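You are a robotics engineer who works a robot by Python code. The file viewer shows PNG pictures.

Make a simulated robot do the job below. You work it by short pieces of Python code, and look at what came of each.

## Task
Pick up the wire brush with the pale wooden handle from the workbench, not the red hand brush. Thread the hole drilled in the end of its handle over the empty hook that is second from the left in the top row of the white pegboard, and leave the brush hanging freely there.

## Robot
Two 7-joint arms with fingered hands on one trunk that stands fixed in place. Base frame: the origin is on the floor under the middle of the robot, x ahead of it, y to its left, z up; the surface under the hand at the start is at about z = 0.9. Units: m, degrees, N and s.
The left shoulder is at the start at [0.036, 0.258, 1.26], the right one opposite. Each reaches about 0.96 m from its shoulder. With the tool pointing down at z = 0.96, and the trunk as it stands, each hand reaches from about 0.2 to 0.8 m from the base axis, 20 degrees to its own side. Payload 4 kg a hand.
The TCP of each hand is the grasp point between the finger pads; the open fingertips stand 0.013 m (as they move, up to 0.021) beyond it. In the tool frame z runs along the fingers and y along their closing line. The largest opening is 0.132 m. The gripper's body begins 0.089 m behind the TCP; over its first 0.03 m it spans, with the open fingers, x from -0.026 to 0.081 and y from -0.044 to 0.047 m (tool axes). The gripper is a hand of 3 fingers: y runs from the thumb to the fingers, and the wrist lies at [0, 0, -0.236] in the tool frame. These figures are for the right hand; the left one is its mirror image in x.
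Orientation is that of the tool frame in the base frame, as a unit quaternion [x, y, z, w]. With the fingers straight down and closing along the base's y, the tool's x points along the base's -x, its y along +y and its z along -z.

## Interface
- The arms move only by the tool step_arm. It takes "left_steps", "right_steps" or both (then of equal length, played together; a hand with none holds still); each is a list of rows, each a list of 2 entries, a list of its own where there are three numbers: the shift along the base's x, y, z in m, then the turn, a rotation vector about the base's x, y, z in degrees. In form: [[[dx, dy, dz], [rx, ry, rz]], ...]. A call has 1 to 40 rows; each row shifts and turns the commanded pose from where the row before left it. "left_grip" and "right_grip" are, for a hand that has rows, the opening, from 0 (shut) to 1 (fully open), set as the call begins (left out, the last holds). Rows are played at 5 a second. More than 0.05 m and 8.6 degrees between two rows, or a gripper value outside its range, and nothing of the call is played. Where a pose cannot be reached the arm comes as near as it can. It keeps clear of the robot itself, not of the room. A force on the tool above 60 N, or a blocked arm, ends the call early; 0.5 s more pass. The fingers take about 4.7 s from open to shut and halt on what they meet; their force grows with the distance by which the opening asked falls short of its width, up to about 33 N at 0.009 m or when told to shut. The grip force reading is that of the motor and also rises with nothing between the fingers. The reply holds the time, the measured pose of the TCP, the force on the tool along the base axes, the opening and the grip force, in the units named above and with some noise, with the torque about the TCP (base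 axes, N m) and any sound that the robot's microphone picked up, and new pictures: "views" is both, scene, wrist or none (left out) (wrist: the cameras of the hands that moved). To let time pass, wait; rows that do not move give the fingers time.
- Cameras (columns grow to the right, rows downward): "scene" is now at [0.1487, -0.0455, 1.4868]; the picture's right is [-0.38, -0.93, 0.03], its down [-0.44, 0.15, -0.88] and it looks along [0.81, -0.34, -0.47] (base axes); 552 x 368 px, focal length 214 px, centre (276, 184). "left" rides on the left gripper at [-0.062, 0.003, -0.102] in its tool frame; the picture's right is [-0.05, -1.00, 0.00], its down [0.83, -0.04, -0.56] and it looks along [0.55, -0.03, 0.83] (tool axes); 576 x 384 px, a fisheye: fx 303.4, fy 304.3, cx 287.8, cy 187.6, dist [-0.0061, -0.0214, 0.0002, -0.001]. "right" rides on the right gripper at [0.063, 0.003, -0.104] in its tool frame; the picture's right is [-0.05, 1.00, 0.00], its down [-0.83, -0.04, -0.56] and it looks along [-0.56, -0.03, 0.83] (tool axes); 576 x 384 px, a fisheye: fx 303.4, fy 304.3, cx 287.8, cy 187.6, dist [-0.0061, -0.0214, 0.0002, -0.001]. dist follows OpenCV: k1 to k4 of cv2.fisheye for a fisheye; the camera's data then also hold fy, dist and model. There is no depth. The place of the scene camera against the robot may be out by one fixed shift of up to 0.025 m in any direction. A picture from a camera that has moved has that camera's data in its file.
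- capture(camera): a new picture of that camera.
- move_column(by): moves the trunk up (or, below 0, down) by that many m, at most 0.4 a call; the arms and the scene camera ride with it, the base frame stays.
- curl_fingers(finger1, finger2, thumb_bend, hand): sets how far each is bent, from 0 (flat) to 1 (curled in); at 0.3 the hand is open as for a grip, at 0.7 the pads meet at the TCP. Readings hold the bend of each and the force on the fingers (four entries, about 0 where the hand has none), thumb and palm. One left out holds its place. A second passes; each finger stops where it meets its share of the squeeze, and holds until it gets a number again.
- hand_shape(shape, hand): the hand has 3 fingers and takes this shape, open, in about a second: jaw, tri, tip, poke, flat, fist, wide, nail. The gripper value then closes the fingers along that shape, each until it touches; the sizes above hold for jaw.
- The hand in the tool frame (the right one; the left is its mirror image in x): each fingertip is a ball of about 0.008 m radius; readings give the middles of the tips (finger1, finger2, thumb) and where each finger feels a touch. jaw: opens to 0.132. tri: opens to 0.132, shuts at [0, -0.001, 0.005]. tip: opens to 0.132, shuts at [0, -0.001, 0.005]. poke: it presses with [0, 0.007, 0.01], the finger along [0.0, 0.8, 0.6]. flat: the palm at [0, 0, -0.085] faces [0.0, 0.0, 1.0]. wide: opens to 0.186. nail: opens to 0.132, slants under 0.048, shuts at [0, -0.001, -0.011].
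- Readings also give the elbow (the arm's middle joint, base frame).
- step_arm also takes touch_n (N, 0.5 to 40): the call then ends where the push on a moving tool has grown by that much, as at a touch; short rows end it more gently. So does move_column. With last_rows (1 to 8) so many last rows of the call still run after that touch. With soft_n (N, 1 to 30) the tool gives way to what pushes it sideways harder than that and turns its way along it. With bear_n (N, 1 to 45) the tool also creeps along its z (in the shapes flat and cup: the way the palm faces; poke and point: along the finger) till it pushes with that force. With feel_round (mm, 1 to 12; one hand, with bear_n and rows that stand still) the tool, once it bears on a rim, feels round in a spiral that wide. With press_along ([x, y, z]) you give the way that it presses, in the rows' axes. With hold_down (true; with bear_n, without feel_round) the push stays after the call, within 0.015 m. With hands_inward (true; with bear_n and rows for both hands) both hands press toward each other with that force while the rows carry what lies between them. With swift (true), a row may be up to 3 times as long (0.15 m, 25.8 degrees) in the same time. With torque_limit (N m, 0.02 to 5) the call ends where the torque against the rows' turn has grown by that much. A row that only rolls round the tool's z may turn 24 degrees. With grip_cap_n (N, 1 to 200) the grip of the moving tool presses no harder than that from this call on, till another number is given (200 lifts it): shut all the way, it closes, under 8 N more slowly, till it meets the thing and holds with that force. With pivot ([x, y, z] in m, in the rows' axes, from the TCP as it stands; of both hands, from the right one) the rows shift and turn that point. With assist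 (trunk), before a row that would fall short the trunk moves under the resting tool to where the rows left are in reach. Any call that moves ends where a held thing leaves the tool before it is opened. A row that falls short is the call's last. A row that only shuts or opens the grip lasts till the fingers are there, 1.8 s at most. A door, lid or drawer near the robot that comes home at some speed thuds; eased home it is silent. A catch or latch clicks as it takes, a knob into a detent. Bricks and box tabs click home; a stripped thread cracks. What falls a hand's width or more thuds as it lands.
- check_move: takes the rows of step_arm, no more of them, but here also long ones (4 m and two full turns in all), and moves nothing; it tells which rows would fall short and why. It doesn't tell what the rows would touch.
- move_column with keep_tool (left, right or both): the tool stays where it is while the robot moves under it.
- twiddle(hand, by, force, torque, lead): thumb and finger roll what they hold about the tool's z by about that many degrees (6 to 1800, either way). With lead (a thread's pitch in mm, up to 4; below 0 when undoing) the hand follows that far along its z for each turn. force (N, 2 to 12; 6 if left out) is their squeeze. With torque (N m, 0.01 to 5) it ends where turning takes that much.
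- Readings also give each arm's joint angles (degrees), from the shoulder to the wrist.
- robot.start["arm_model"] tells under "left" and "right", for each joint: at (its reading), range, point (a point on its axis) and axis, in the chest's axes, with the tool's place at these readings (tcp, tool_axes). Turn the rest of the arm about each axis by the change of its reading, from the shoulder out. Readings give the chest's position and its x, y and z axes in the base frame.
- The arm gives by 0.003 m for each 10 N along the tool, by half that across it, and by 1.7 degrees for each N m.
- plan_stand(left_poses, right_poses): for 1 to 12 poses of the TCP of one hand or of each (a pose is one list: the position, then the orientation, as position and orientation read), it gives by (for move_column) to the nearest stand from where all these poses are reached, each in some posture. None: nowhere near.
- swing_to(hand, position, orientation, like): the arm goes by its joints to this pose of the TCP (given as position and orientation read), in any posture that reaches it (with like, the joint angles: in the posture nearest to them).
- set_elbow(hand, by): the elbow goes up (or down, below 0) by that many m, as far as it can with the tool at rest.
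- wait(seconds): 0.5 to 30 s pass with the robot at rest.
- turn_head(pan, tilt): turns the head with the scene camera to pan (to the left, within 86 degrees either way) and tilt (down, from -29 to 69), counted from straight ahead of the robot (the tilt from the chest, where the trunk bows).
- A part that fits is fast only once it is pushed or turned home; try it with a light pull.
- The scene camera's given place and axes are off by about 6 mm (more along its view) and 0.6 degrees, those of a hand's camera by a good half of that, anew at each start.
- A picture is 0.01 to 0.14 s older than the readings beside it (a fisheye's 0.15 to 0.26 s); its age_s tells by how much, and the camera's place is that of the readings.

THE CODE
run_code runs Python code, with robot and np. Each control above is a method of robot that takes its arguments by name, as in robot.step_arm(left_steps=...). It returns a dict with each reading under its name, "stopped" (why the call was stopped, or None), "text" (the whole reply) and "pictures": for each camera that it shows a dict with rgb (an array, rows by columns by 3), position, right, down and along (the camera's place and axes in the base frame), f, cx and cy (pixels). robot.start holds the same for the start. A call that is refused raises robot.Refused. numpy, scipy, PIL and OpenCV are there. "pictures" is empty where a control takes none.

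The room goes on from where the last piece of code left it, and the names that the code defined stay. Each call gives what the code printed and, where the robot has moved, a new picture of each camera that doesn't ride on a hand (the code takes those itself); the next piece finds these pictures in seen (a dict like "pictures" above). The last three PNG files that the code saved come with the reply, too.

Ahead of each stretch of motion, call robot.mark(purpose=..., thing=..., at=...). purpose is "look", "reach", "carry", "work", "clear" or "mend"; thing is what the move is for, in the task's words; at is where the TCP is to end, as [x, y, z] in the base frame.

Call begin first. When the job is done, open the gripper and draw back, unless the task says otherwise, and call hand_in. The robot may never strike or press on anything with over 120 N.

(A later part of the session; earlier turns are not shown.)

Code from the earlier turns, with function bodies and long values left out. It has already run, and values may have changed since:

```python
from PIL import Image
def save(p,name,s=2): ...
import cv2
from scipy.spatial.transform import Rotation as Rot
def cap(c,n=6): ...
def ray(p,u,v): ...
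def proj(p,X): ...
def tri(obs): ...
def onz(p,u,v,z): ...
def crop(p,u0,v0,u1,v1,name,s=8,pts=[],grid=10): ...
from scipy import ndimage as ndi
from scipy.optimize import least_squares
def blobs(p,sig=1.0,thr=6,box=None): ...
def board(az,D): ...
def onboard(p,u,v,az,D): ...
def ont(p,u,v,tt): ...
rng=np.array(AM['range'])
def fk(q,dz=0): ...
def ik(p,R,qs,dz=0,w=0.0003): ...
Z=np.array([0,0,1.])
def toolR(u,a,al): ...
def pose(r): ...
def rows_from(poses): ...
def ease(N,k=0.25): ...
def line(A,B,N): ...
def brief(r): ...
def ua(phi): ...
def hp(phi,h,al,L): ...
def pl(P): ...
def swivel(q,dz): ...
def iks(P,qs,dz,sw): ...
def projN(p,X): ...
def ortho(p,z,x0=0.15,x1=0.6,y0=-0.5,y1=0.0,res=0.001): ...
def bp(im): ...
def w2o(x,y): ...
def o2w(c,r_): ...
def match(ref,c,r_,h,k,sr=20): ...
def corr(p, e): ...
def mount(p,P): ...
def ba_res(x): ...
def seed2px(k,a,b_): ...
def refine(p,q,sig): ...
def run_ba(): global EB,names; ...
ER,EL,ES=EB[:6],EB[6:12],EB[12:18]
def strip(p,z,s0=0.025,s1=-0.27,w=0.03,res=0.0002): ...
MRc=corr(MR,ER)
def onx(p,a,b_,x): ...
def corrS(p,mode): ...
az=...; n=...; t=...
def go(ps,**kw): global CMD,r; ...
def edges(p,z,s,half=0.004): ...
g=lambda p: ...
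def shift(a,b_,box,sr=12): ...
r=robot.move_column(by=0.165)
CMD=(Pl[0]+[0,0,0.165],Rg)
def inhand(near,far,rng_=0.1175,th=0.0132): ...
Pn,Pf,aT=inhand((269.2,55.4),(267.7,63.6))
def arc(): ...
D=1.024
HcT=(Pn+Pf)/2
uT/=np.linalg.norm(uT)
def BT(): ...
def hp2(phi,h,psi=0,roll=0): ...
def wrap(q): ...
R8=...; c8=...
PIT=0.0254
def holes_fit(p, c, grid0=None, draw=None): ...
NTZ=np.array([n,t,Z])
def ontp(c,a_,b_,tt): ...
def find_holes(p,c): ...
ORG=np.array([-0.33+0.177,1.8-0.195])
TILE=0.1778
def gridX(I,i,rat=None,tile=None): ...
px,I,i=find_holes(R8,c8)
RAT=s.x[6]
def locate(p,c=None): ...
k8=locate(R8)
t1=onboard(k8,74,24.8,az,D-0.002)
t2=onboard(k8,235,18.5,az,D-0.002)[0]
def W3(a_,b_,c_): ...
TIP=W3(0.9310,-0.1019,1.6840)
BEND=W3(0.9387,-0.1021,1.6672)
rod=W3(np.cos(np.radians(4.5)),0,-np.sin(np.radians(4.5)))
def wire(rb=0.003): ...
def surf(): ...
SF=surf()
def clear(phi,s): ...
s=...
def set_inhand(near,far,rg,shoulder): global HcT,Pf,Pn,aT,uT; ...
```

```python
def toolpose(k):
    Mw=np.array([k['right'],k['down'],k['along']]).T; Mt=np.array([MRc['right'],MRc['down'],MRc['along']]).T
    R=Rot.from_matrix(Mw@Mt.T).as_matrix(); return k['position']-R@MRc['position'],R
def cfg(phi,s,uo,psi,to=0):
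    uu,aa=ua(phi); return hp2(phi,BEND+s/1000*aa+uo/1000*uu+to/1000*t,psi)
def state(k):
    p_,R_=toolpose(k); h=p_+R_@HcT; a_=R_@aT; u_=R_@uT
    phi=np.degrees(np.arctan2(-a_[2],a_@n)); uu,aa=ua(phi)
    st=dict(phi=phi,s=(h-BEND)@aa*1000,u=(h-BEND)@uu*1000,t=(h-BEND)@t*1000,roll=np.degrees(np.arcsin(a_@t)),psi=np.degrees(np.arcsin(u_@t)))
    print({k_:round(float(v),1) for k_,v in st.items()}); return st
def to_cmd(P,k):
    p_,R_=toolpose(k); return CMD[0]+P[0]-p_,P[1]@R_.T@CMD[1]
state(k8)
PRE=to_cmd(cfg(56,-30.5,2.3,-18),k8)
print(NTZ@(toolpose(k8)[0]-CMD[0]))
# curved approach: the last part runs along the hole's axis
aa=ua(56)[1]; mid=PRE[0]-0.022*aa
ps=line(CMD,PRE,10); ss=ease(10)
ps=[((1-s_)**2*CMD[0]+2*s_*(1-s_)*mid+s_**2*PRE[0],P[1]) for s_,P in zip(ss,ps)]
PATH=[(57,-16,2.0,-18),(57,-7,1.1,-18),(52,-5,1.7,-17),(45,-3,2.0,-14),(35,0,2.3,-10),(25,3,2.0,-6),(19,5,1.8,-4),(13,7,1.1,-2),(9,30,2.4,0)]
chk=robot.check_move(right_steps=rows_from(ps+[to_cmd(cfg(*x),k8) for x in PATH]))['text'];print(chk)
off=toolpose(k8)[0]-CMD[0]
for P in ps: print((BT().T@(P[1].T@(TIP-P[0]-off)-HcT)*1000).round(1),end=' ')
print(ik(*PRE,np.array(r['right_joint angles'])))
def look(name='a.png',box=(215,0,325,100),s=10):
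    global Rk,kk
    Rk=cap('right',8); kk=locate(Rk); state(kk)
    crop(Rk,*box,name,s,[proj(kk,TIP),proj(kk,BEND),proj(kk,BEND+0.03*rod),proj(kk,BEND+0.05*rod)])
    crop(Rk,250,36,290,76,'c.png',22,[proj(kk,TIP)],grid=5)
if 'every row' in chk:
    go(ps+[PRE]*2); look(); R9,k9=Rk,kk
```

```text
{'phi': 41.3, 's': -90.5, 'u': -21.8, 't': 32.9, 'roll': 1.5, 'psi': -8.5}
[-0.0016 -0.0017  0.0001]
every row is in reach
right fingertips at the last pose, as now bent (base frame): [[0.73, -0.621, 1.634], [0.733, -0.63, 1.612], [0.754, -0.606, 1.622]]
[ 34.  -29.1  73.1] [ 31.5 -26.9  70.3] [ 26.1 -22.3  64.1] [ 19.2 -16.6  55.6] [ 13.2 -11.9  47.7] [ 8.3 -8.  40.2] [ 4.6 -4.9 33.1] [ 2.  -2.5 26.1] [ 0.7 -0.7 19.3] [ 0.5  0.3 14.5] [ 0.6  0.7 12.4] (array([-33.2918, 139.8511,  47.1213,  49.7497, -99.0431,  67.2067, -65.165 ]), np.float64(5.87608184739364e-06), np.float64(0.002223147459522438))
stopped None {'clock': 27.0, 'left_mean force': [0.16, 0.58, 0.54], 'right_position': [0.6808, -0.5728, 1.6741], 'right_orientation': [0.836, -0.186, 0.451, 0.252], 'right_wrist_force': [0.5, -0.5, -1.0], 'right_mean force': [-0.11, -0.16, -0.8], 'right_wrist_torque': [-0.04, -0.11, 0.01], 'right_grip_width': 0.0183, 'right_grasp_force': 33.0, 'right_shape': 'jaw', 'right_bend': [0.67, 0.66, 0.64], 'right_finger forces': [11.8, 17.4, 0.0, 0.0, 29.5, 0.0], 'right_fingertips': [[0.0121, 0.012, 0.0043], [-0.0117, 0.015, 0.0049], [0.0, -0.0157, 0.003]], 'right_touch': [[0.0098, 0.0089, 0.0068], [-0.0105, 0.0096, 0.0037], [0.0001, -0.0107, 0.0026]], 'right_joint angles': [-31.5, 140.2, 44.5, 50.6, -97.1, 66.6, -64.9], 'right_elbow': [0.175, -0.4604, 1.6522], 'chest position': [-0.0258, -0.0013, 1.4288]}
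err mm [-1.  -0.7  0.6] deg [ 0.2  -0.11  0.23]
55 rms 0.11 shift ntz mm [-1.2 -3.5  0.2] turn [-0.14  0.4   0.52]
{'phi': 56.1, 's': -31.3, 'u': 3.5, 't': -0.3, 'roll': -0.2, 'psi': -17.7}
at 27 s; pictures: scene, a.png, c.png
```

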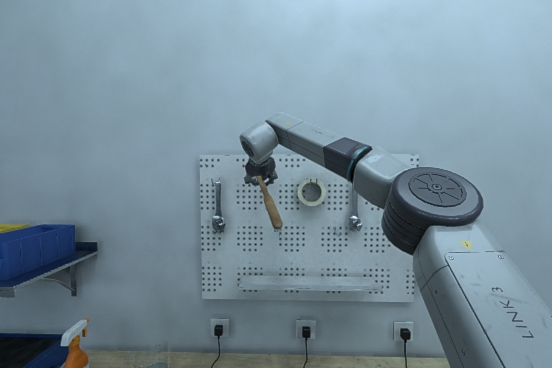

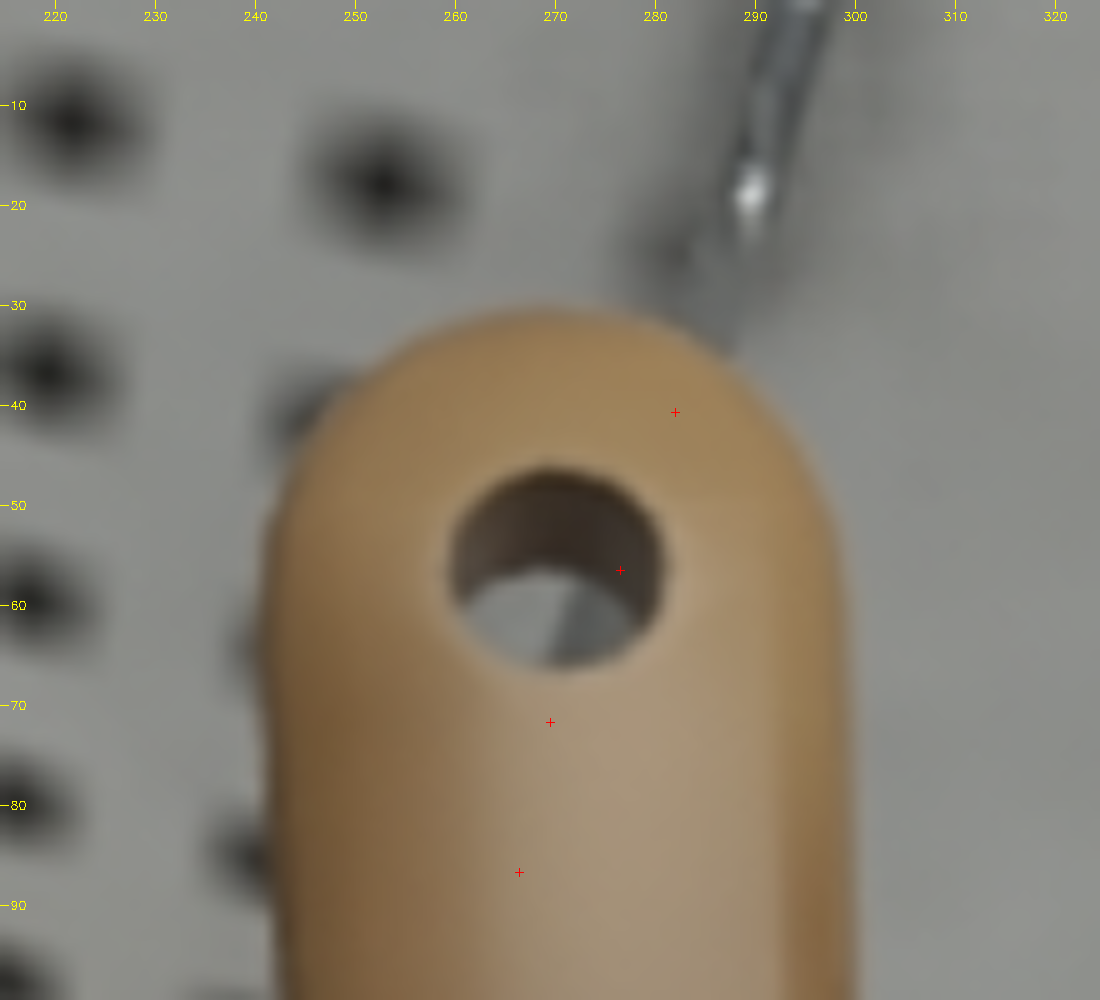

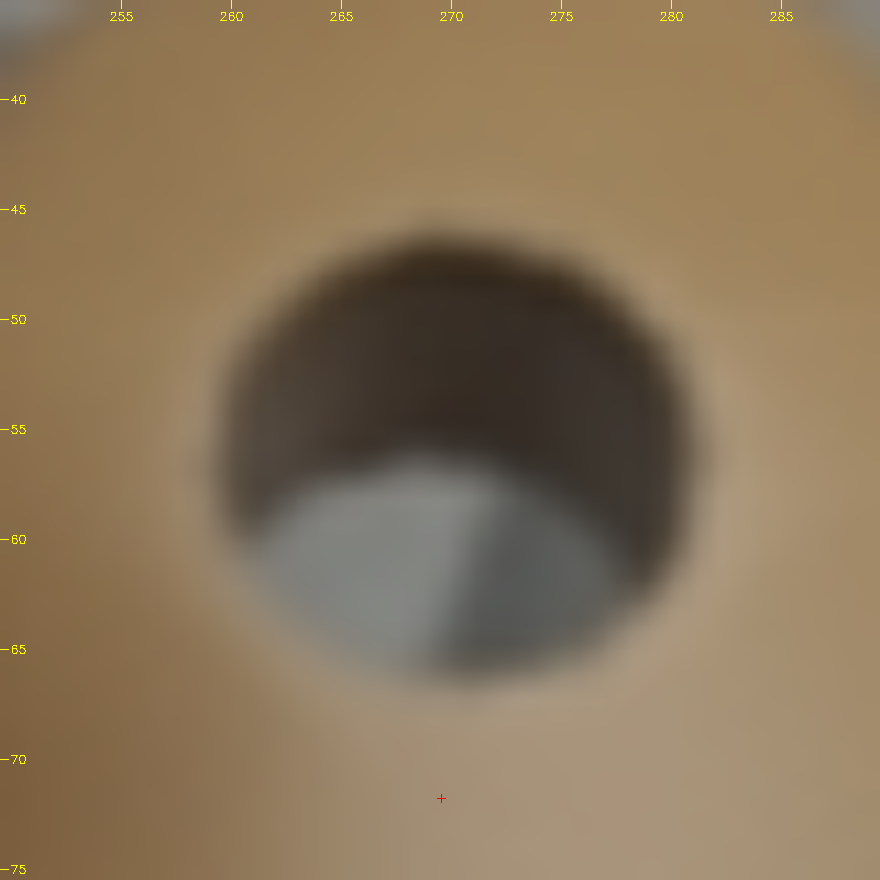

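```python
set_inhand((270.3,56.4),(268.9,65.85),0.1195,(286.5,355))
robot.mark(purpose="work",thing="thread the hole in the brush handle over the hook",at=cfg(9,35,2.4,0)[0].round(3).tolist())
def lin(A,B,N):
    rv=Rot.from_matrix(B[1]@A[1].T).as_rotvec()
    return [(A[0]+(B[0]-A[0])*s,Rot.from_rotvec(rv*s).as_matrix()@A[1]) for s in np.linspace(0,1,N+1)]
T=to_cmd(cfg(57,-26,2.0,-18,-0.2),kk)
go(lin(CMD,T,2)+[T]*2); look(); R10,k10=Rk,kk
```

```text
HcT [ 0.0385 -0.0001  0.0257] axis deg [-26.9664  -6.7719] uT [ 0.8899 -0.0049  0.4561]
stopped None {'clock': 28.1, 'left_mean force': [0.01, 0.17, 0.38], 'right_position': [0.6804, -0.5735, 1.6696], 'right_orientation': [0.84, -0.189, 0.439, 0.255], 'right_wrist_force': [0.1, -0.8, -1.5], 'right_mean force': [0.3, 0.04, -1.52], 'right_wrist_torque': [-0.04, -0.1, 0.01], 'right_grip_width': 0.0185, 'right_grasp_force': 33.1, 'right_shape': 'jaw', 'right_bend': [0.67, 0.67, 0.64], 'right_finger forces': [11.6, 18.5, 0.0, 0.0, 30.4, 0.1], 'right_fingertips': [[0.0121, 0.012, 0.0043], [-0.0124, 0.0148, 0.0044], [0.0, -0.0157, 0.003]], 'right_touch': [[0.0095, 0.0096, 0.0075], [-0.0117, 0.01, 0.0045], [0.0001, -0.0103, 0.0027]], 'right_joint angles': [-32.1, 140.7, 44.3, 49.6, -96.4, 67.6, -65.7], 'right_elbow': [0.1761, -0.4563, 1.6527], 'chest position': [-0.0258, -0.0013, 1.4288]}
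err mm [-2.4  0.   0.4] deg [ 0.03 -0.12 -0.3 ]
54 rms 0.09 shift ntz mm [-0.8 -4.   0.7] turn [-0.08  0.34  0.54]
{'phi': 56.9, 's': -25.7, 'u': 1.7, 't': 0.9, 'roll': 0.2, 'psi': -17.8}
at 28 s; pictures: scene, a.png, c.png
```

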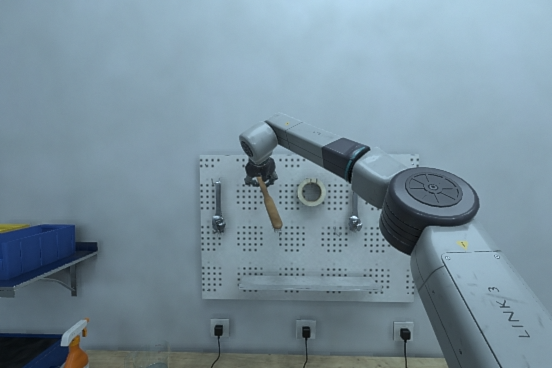

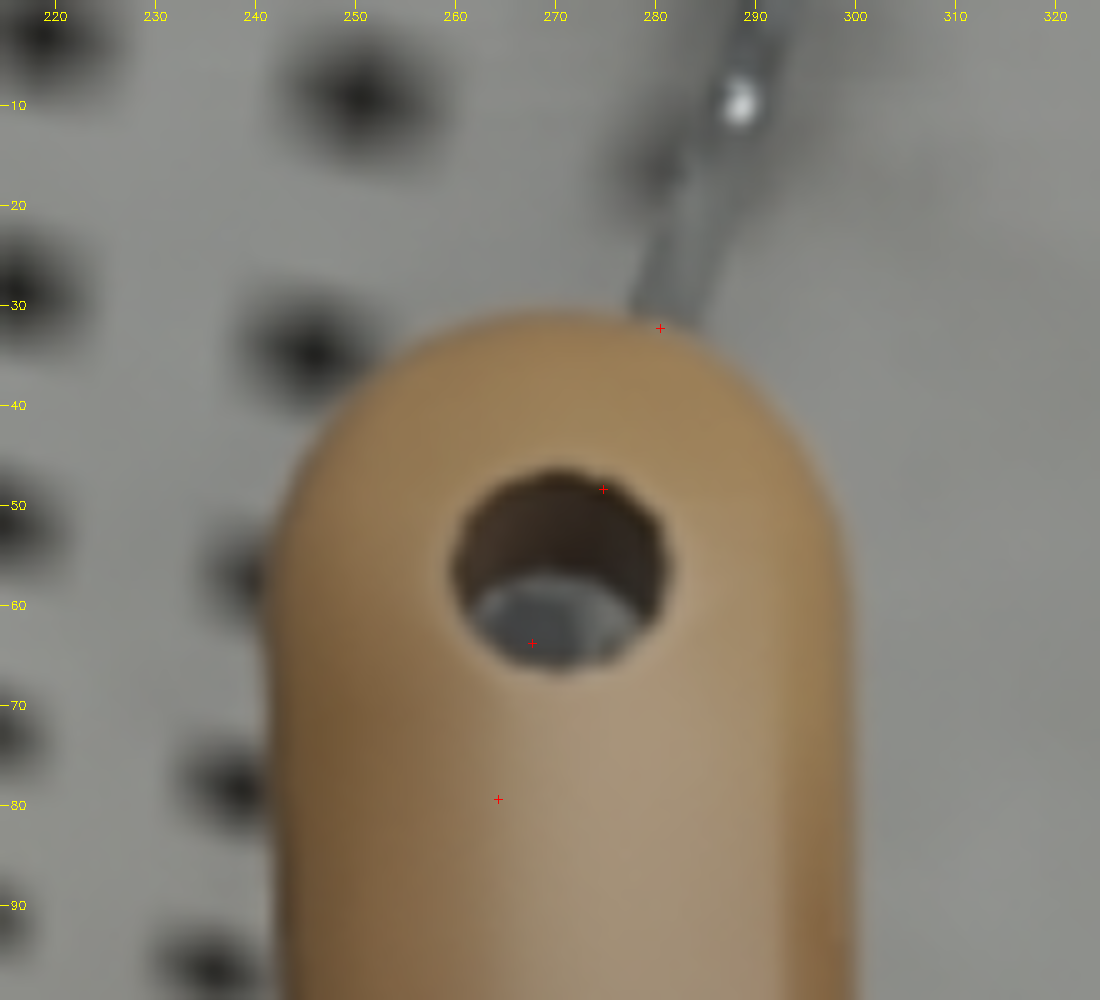

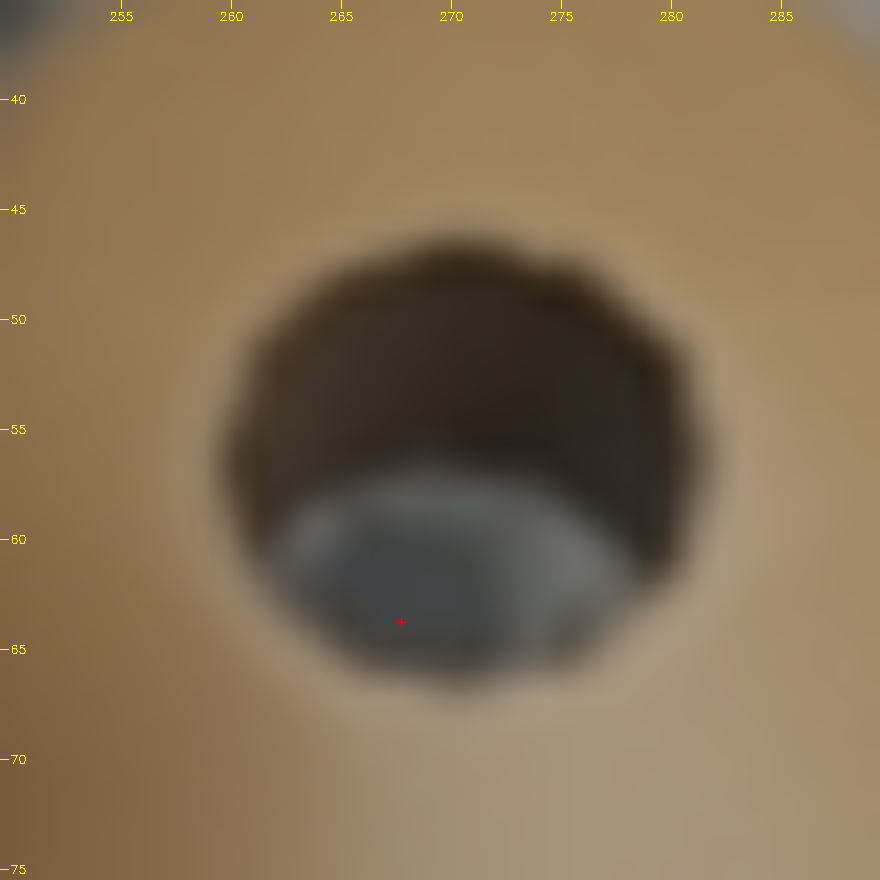

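```python
set_inhand((270.6,56.5),(269.6,66.0),0.1196,(286.5,355))
way=[(57,-23,2.6,-18,0),(57,-19.5,2.4,-18,0),(57,-16,2.0,-18,0),(57,-12.5,1.7,-18,0),(56.5,-9,1.4,-18,0)]
ps=[CMD]+[to_cmd(cfg(*x),kk) for x in way]
go(ps+[ps[-1]]*3,touch_n=3.0); look(); R11,k11=Rk,kk
```

```text
HcT [0.0384 0.0001 0.0258] axis deg [-27.1717  -5.9867] uT [ 0.8885 -0.0036  0.4588]
stopped None {'clock': 29.9, 'left_mean force': [-0.11, 0.09, -0.23], 'right_position': [0.687, -0.5805, 1.6549], 'right_orientation': [0.84, -0.184, 0.446, 0.248], 'right_wrist_force': [-0.5, 0.2, -1.5], 'right_mean force': [0.23, -0.19, -1.3], 'right_wrist_torque': [-0.03, -0.07, 0.0], 'right_grip_width': 0.0185, 'right_grasp_force': 32.9, 'right_shape': 'jaw', 'right_bend': [0.67, 0.67, 0.64], 'right_finger forces': [11.5, 18.5, 0.0, 0.0, 30.3, 0.1], 'right_fingertips': [[0.0121, 0.012, 0.0043], [-0.0112, 0.0133, 0.0047], [0.0, -0.0157, 0.003]], 'right_touch': [[0.0103, 0.0095, 0.0066], [-0.0111, 0.0097, 0.0044], [-0.0005, -0.0108, 0.0029]], 'right_joint angles': [-32.8, 139.3, 43.9, 50.6, -96.4, 65.2, -65.2], 'right_elbow': [0.1765, -0.4601, 1.6437], 'chest position': [-0.0259, -0.0012, 1.4288]}
err mm [-2.7 -1.1  0.2] deg [ 0.04 -0.12 -0.04]
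52 rms 0.12 shift ntz mm [-0.2 -4.9  1. ] turn [-0.01  0.39  0.51]
{'phi': 56.5, 's': -9.0, 'u': 1.9, 't': 0.6, 'roll': -0.1, 'psi': -18.2}
at 30 s; pictures: scene, a.png, c.png
```

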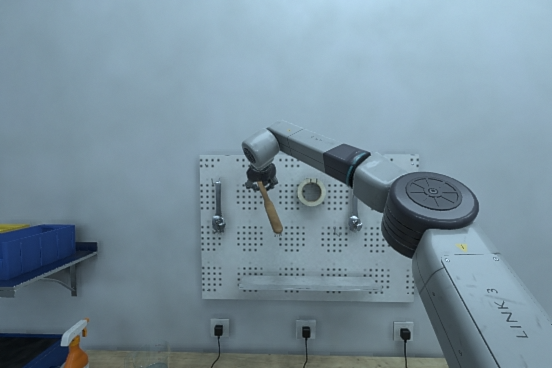

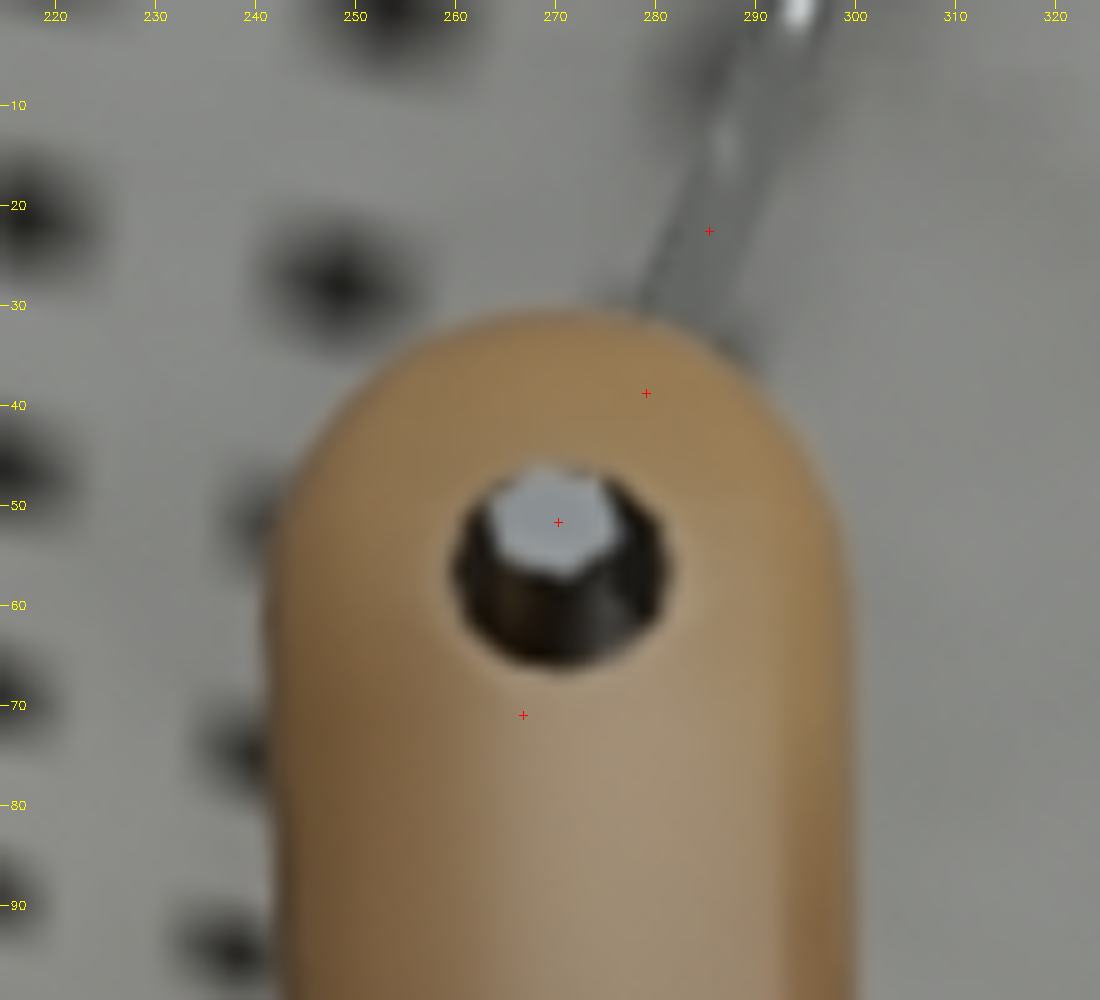

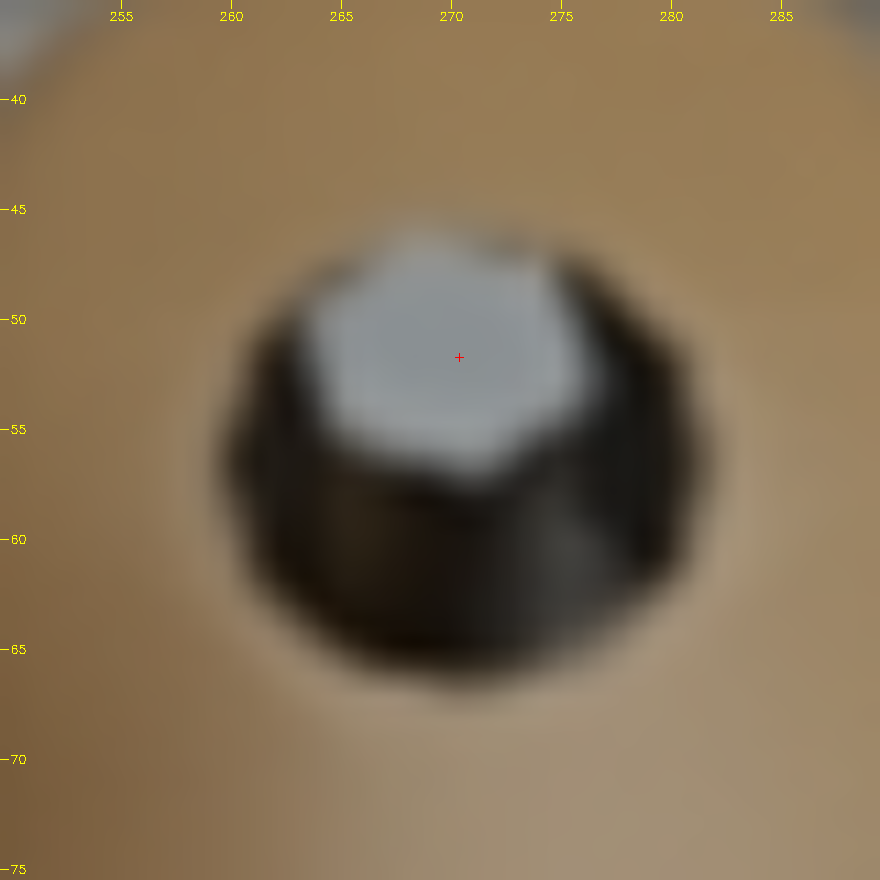

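```python
X,e=tri([(k8,218.2,49.3),(k11,269.8,51.3)]);print(NTZ@X,e,NTZ@TIP)
dT=X-TIP; TIP=X; BEND=BEND+dT; state(kk)
way=[(55,-7,1.4,-17.5,0),(52,-5.4,1.7,-16.5,0),(49,-4.3,1.9,-15.5,0),(46,-3.3,2.0,-14.5,0),(43,-2.4,2.2,-13.3,0)]
ps=[CMD]+[to_cmd(cfg(*x),kk) for x in way]
go(ps+[ps[-1]]*3,touch_n=4.0); look(); R12,k12=Rk,kk
```

```text
[ 0.9316 -0.1021  1.6837] [np.float64(0.0001), np.float64(0.0001)] [ 0.931  -0.1019  1.684 ]
{'phi': 56.5, 's': -9.5, 'u': 1.6, 't': 0.9, 'roll': -0.1, 'psi': -18.2}
stopped None {'clock': 31.7, 'left_mean force': [0.2, -0.21, 0.0], 'right_position': [0.6972, -0.5824, 1.6394], 'right_orientation': [0.769, -0.205, 0.53, 0.294], 'right_wrist_force': [0.2, -1.1, 0.6], 'right_mean force': [0.36, -0.18, -0.55], 'right_wrist_torque': [-0.07, -0.12, 0.01], 'right_grip_width': 0.0186, 'right_grasp_force': 32.9, 'right_shape': 'jaw', 'right_bend': [0.67, 0.67, 0.64], 'right_finger forces': [12.2, 18.5, 0.1, 0.0, 30.4, 0.0], 'right_fingertips': [[0.0121, 0.012, 0.0043], [-0.0112, 0.0133, 0.0047], [0.0003, -0.0168, 0.0026]], 'right_touch': [[0.0099, 0.008, 0.0071], [-0.0105, 0.011, 0.0036], [0.0001, -0.0106, 0.0032]], 'right_joint angles': [-30.3, 137.1, 39.4, 63.8, -114.4, 58.9, -43.0], 'right_elbow': [0.1628, -0.4725, 1.6431], 'chest position': [-0.0259, -0.0012, 1.4291]}
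err mm [-2.  -0.  -0.3] deg [0.35 0.2  0.29]
52 rms 0.11 shift ntz mm [-0.9 -3.5 -1.1] turn [0.   0.39 0.48]
{'phi': 43.3, 's': -2.3, 'u': 1.5, 't': -0.5, 'roll': -0.1, 'psi': -13.5}
at 32 s; pictures: scene, a.png, c.png
```

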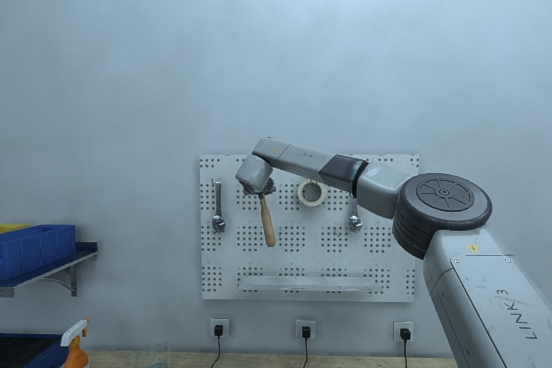

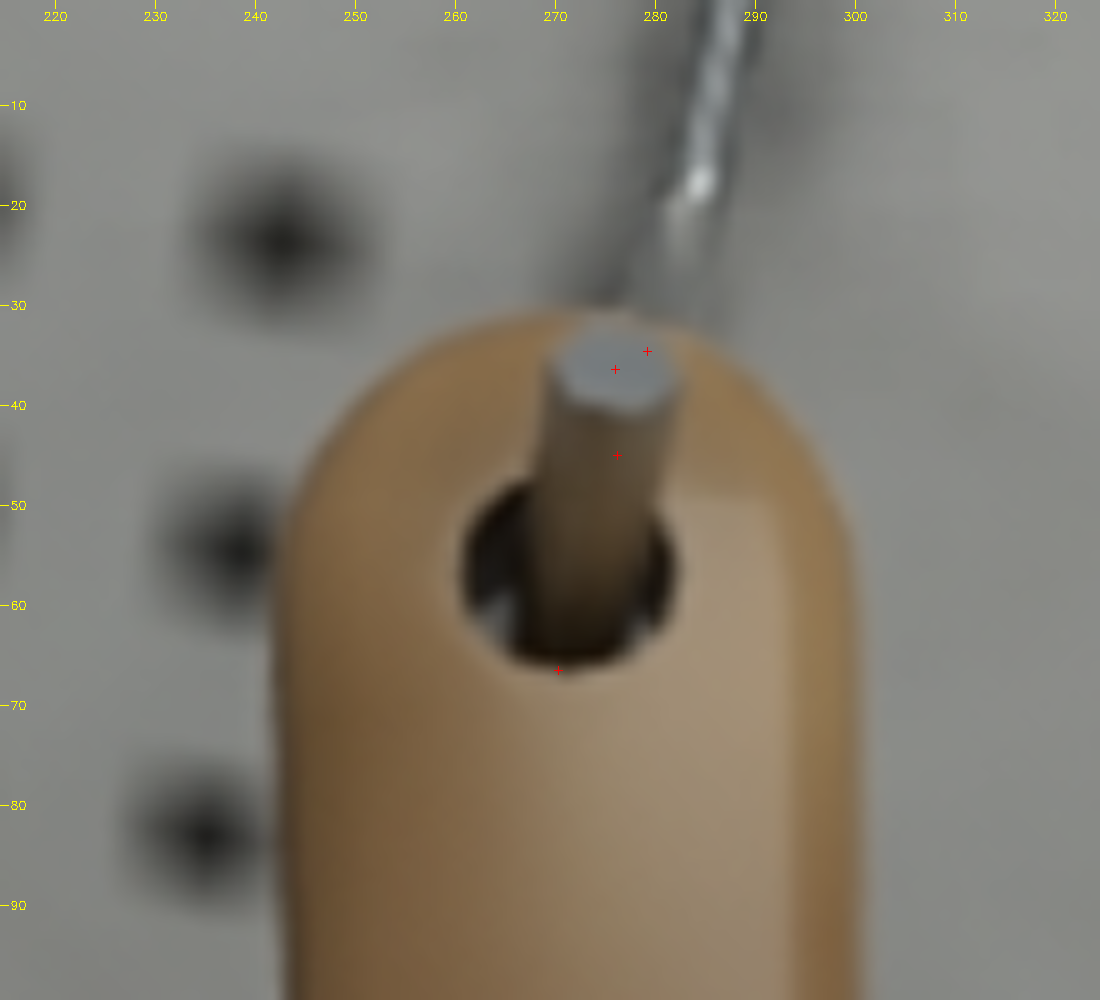

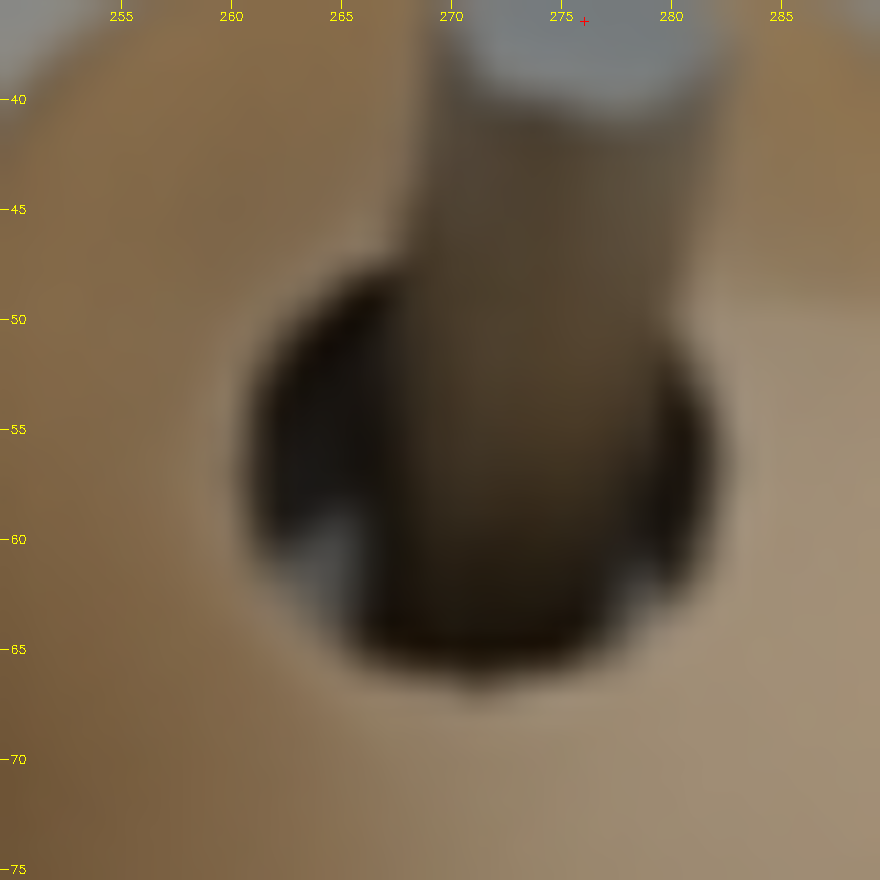

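```python
set_inhand((271.5,56.6),(270.5,66.1),0.1198,(286.5,355))
way=[(40,-1.5,2.2,-12,0),(37,-0.6,2.3,-11,0),(34,0.3,2.3,-9.7,0),(31,1.2,2.3,-8.5,0),(28,2.1,2.2,-7.3,0),(25,3,2.0,-6,0)]
ps=[CMD]+[to_cmd(cfg(*x),kk) for x in way]
go(ps+[ps[-1]]*3,touch_n=4.0); look(); R13,k13=Rk,kk
```

```text
HcT [0.0383 0.0004 0.026 ] axis deg [-27.2353  -5.8275] uT [ 0.8879 -0.0009  0.4599]
stopped None {'clock': 33.7, 'left_mean force': [-0.16, 0.16, -0.27], 'right_position': [0.7105, -0.589, 1.6286], 'right_orientation': [0.648, -0.232, 0.642, 0.339], 'right_wrist_force': [0.7, 0.0, -0.8], 'right_mean force': [0.02, -0.34, -0.35], 'right_wrist_torque': [-0.04, 0.0, -0.01], 'right_grip_width': 0.0188, 'right_grasp_force': 33.1, 'right_shape': 'jaw', 'right_bend': [0.68, 0.67, 0.64], 'right_finger forces': [10.7, 19.0, 0.0, 0.0, 30.5, 0.1], 'right_fingertips': [[0.0121, 0.012, 0.0043], [-0.0112, 0.0133, 0.0047], [0.0003, -0.0168, 0.0026]], 'right_touch': [[0.0104, 0.0093, 0.0082], [-0.0115, 0.0098, 0.0038], [-0.0003, -0.0113, 0.0028]], 'right_joint angles': [-33.3, 137.6, 36.5, 73.2, -142.6, 60.6, -11.3], 'right_elbow': [0.1761, -0.4734, 1.6342], 'chest position': [-0.0258, -0.0011, 1.4285]}
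err mm [-2.9 -0.2  1.2] deg [0.04 0.26 0.17]
66 rms 0.08 shift ntz mm [ 0.2 -3.6 -1.6] turn [0.11 0.61 0.2 ]
{'phi': 24.7, 's': 1.8, 'u': 1.8, 't': 0.5, 'roll': 0.4, 'psi': -6.4}
at 34 s; pictures: scene, a.png, c.png
```

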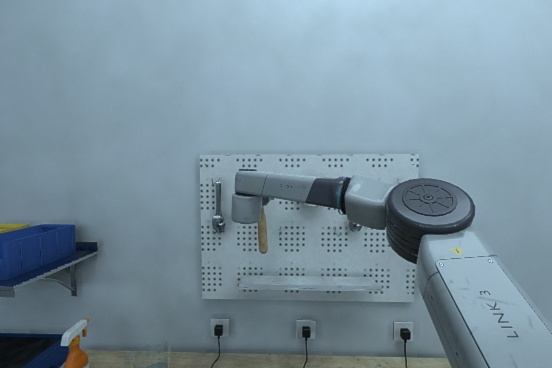

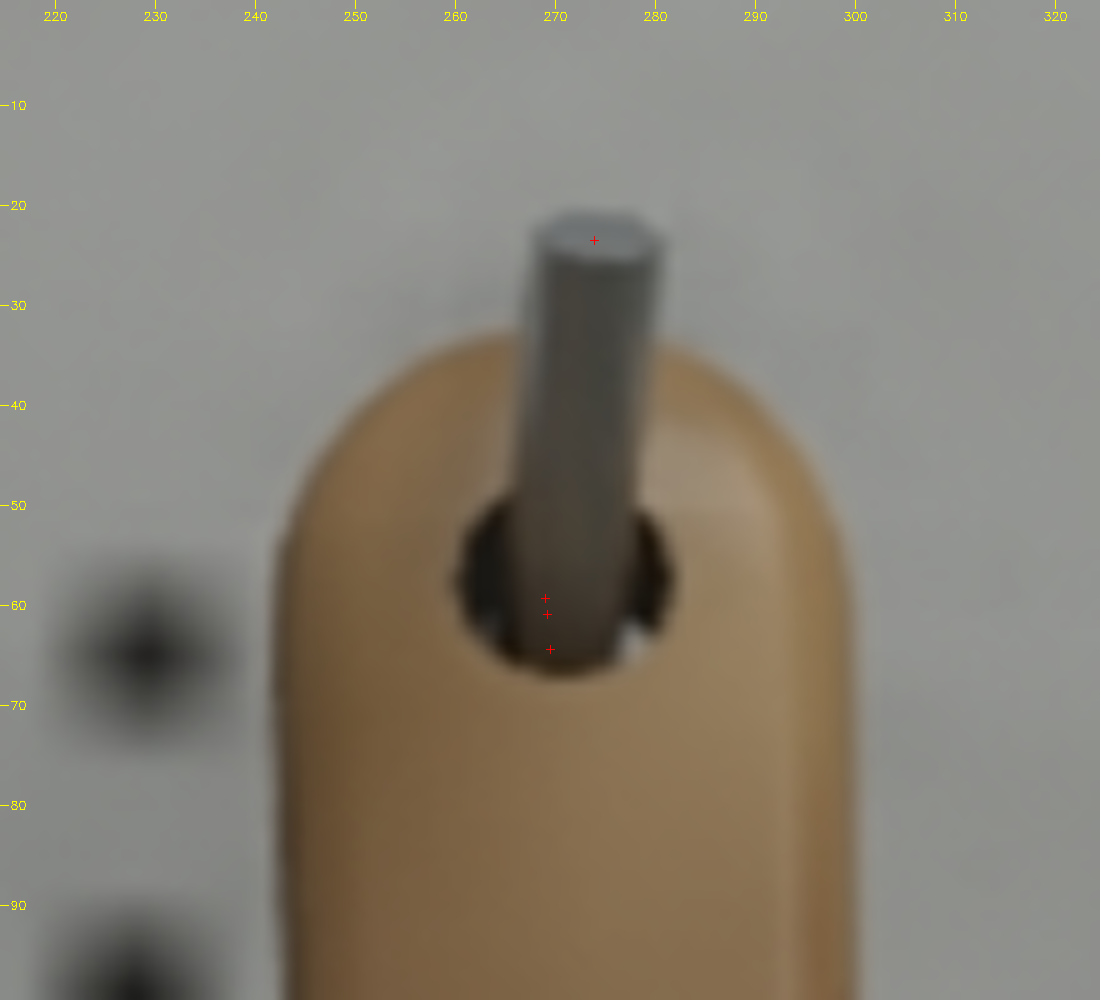

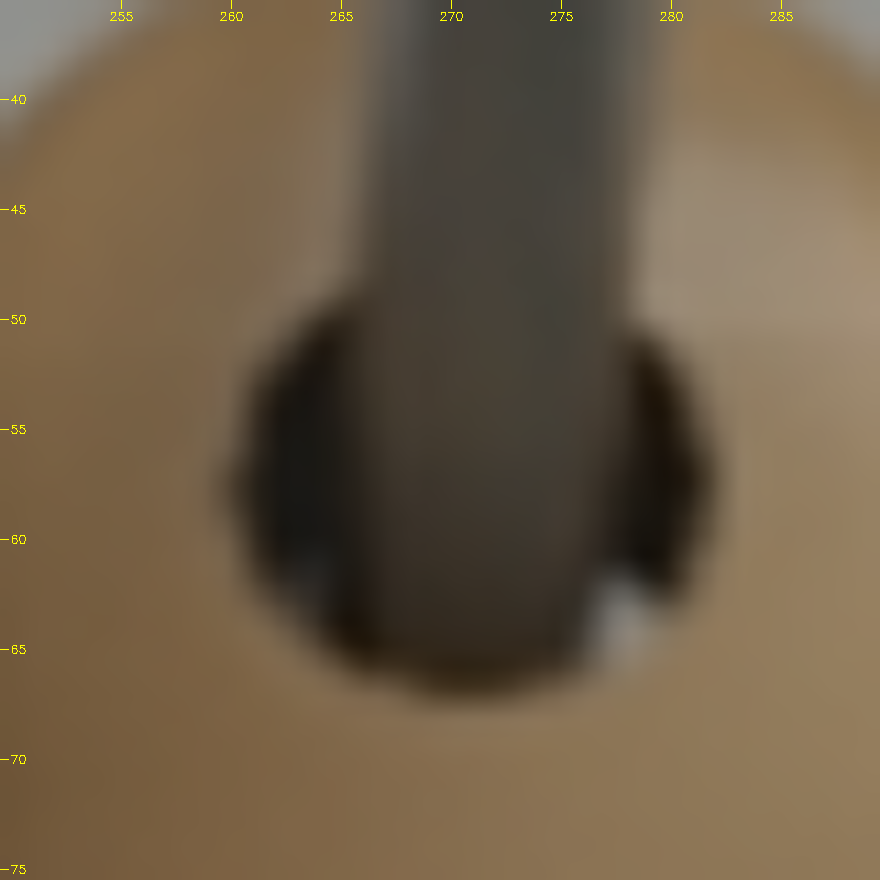

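```python
def width(p,v0,v1):
    im=p['rgb'].astype(float); c=(im[v0:v1,:,0]-im[v0:v1,:,2]).mean(0)
    out=[]
    for rg,sg in [((232,262),1),((290,325),-1)]:
        d=np.gradient(c)[rg[0]:rg[1]]*sg; i=d.argmax(); w_=np.clip(d[max(i-3,0):i+4],0,None); out.append(rg[0]+max(i-3,0)+(w_*np.arange(len(w_))).sum()/w_.sum())
    return np.round([out[0],out[1],out[1]-out[0]],2)
for nm,p in [('8',R8),('9',R9),('11',R11),('12',R12),('13',R13)]: print(nm,width(p,88,100),width(p,285,295))
save(R13,'right.png',2)
set_inhand((271.0,57.5),(270.0,68.0),0.1215,(286.5,355)); state(kk)
qn=np.array(r['right_joint angles'])
for dz in [0,-0.06]:
  for roll in [0,-8,8]:
    for phi in [10,6,2]:
        P=hp2(phi,BEND+0.028*rod,0,roll); best=(-99,0)
        q=qn.copy()
        for sw in range(25,60,5):
            q,e=iks(P,q,dz,sw); m=np.minimum(q-rng[:,0],rng[:,1]-q).min()
            if e<1e-3: best=max(best,(round(m,1),sw))
        print(dz,roll,phi,best,round(np.degrees(np.arcsin(P[1]@aT@t))))
```

```text
8 [242.91 299.96  57.05] [259.8  302.72  42.92]
9 [242.82 299.91  57.09] [260.7  302.32  41.62]
11 [242.89 299.95  57.06] [259.64 300.63  40.99]
12 [243.41 300.67  57.27] [257.18 299.69  42.51]
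13 [243.38 300.05  56.67] [257.28 300.06  42.78]
HcT [0.0374 0.0001 0.0275] axis deg [-29.6395  -6.0299] uT [ 0.8678 -0.0052  0.4968]
{'phi': 27.2, 's': 3.4, 'u': 1.9, 't': 0.4, 'roll': 0.5, 'psi': -6.3}
0 0 10 (np.float64(1.8), 40) 0
0 0 6 (np.float64(-0.7), 35) 0
0 0 2 (np.float64(-2.7), 30) 0
0 -8 10 (np.float64(-0.1), 40) 8
0 -8 6 (np.float64(-2.3), 40) 8
0 -8 2 (np.float64(-3.9), 35) 8
0 8 10 (np.float64(1.2), 35) -8
0 8 6 (np.float64(-1.9), 30) -8
0 8 2 (np.float64(-4.5), 25) -8
-0.06 0 10 (np.float64(3.0), 45) 0
-0.06 0 6 (np.float64(0.1), 40) 0
-0.06 0 2 (np.float64(-2.6), 35) 0
-0.06 -8 10 (np.float64(0.1), 45) 8
-0.06 -8 6 (np.float64(-1.8), 40) 8
-0.06 -8 2 (np.float64(-3.7), 35) 8
-0.06 8 10 (np.float64(2.9), 40) -8
-0.06 8 6 (np.float64(0.0), 35) -8
-0.06 8 2 (np.float64(-3.4), 30) -8
at 34 s; pictures: right.png
```

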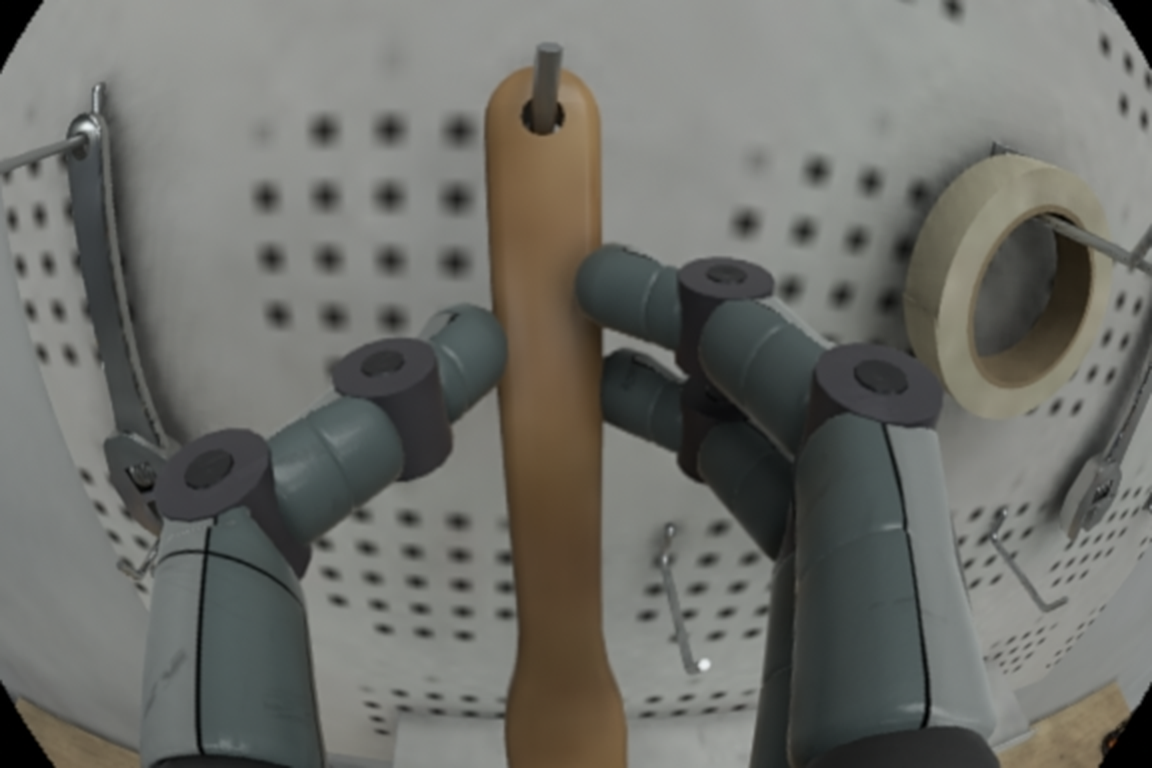

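```python
way=[(24,4.0,1.9,-5,0),(21,5,1.8,-4,0),(18,6.3,1.6,-3,0),(15.5,8.3,1.5,-2,0)]
tg=[cfg(*x) for x in way]+[hp2(phi,BEND+s_*rod+dz*Z,psi) for phi,s_,dz,psi in [(13.5,0.012,0,-1.2),(12,0.016,0,-0.6),(10.8,0.020,-0.0002,0),(10,0.024,-0.0004,0),(9.5,0.028,-0.0006,0)]]
ps=[CMD]+[to_cmd(P,kk) for P in tg]
back=(ps[-1][0]-0.12*n-0.02*Z,Rot.from_rotvec(-t*np.radians(8)).as_matrix()@ps[-1][1])
print(back[1][:,2]@Z,ps[-1][1][:,2]@Z)
chk=robot.check_move(right_steps=rows_from(ps+[back]))['text'];print(chk)
if 'every row' in chk:
    go(ps+[ps[-1]]*3,touch_n=4.0); look(); R14,k14=Rk,kk; save(R14,'right.png',2)
```

```text
0.2175539215442453 0.3507540356874512
every row is in reach
right fingertips at the last pose, as now bent (base frame): [[0.648, -0.534, 1.612], [0.65, -0.539, 1.589], [0.672, -0.517, 1.599]]
stopped None {'clock': 36.3, 'left_mean force': [-0.12, -0.07, 0.36], 'right_position': [0.7403, -0.6108, 1.6183], 'right_orientation': [0.519, -0.242, 0.738, 0.357], 'right_wrist_force': [-0.3, 0.0, -1.2], 'right_mean force': [-0.28, -0.18, -1.24], 'right_wrist_torque': [-0.02, -0.02, -0.03], 'right_grip_width': 0.0187, 'right_grasp_force': 32.9, 'right_shape': 'jaw', 'right_bend': [0.68, 0.67, 0.64], 'right_finger forces': [10.3, 18.5, 0.0, 0.1, 29.5, 0.0], 'right_fingertips': [[0.0121, 0.012, 0.0043], [-0.0112, 0.0133, 0.0047], [0.0003, -0.0168, 0.0026]], 'right_touch': [[0.011, 0.0091, 0.008], [-0.0108, 0.0105, 0.0045], [0.0005, -0.0119, 0.0024]], 'right_joint angles': [-44.4, 143.0, 33.4, 66.7, -163.8, 64.8, 15.9], 'right_elbow': [0.2238, -0.4481, 1.6124], 'chest position': [-0.0255, -0.0007, 1.4291]}
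err mm [-2.8  0.6 -0.1] deg [ 0.15  0.46 -0.07]
44 rms 0.23 shift ntz mm [-0.2 -3.1 -0.1] turn [0.16 0.76 0.1 ]
{'phi': 9.5, 's': 27.7, 'u': 2.3, 't': -1.2, 'roll': 0.2, 'psi': -0.1}
at 36 s; pictures: scene, a.png, c.png, right.png
```

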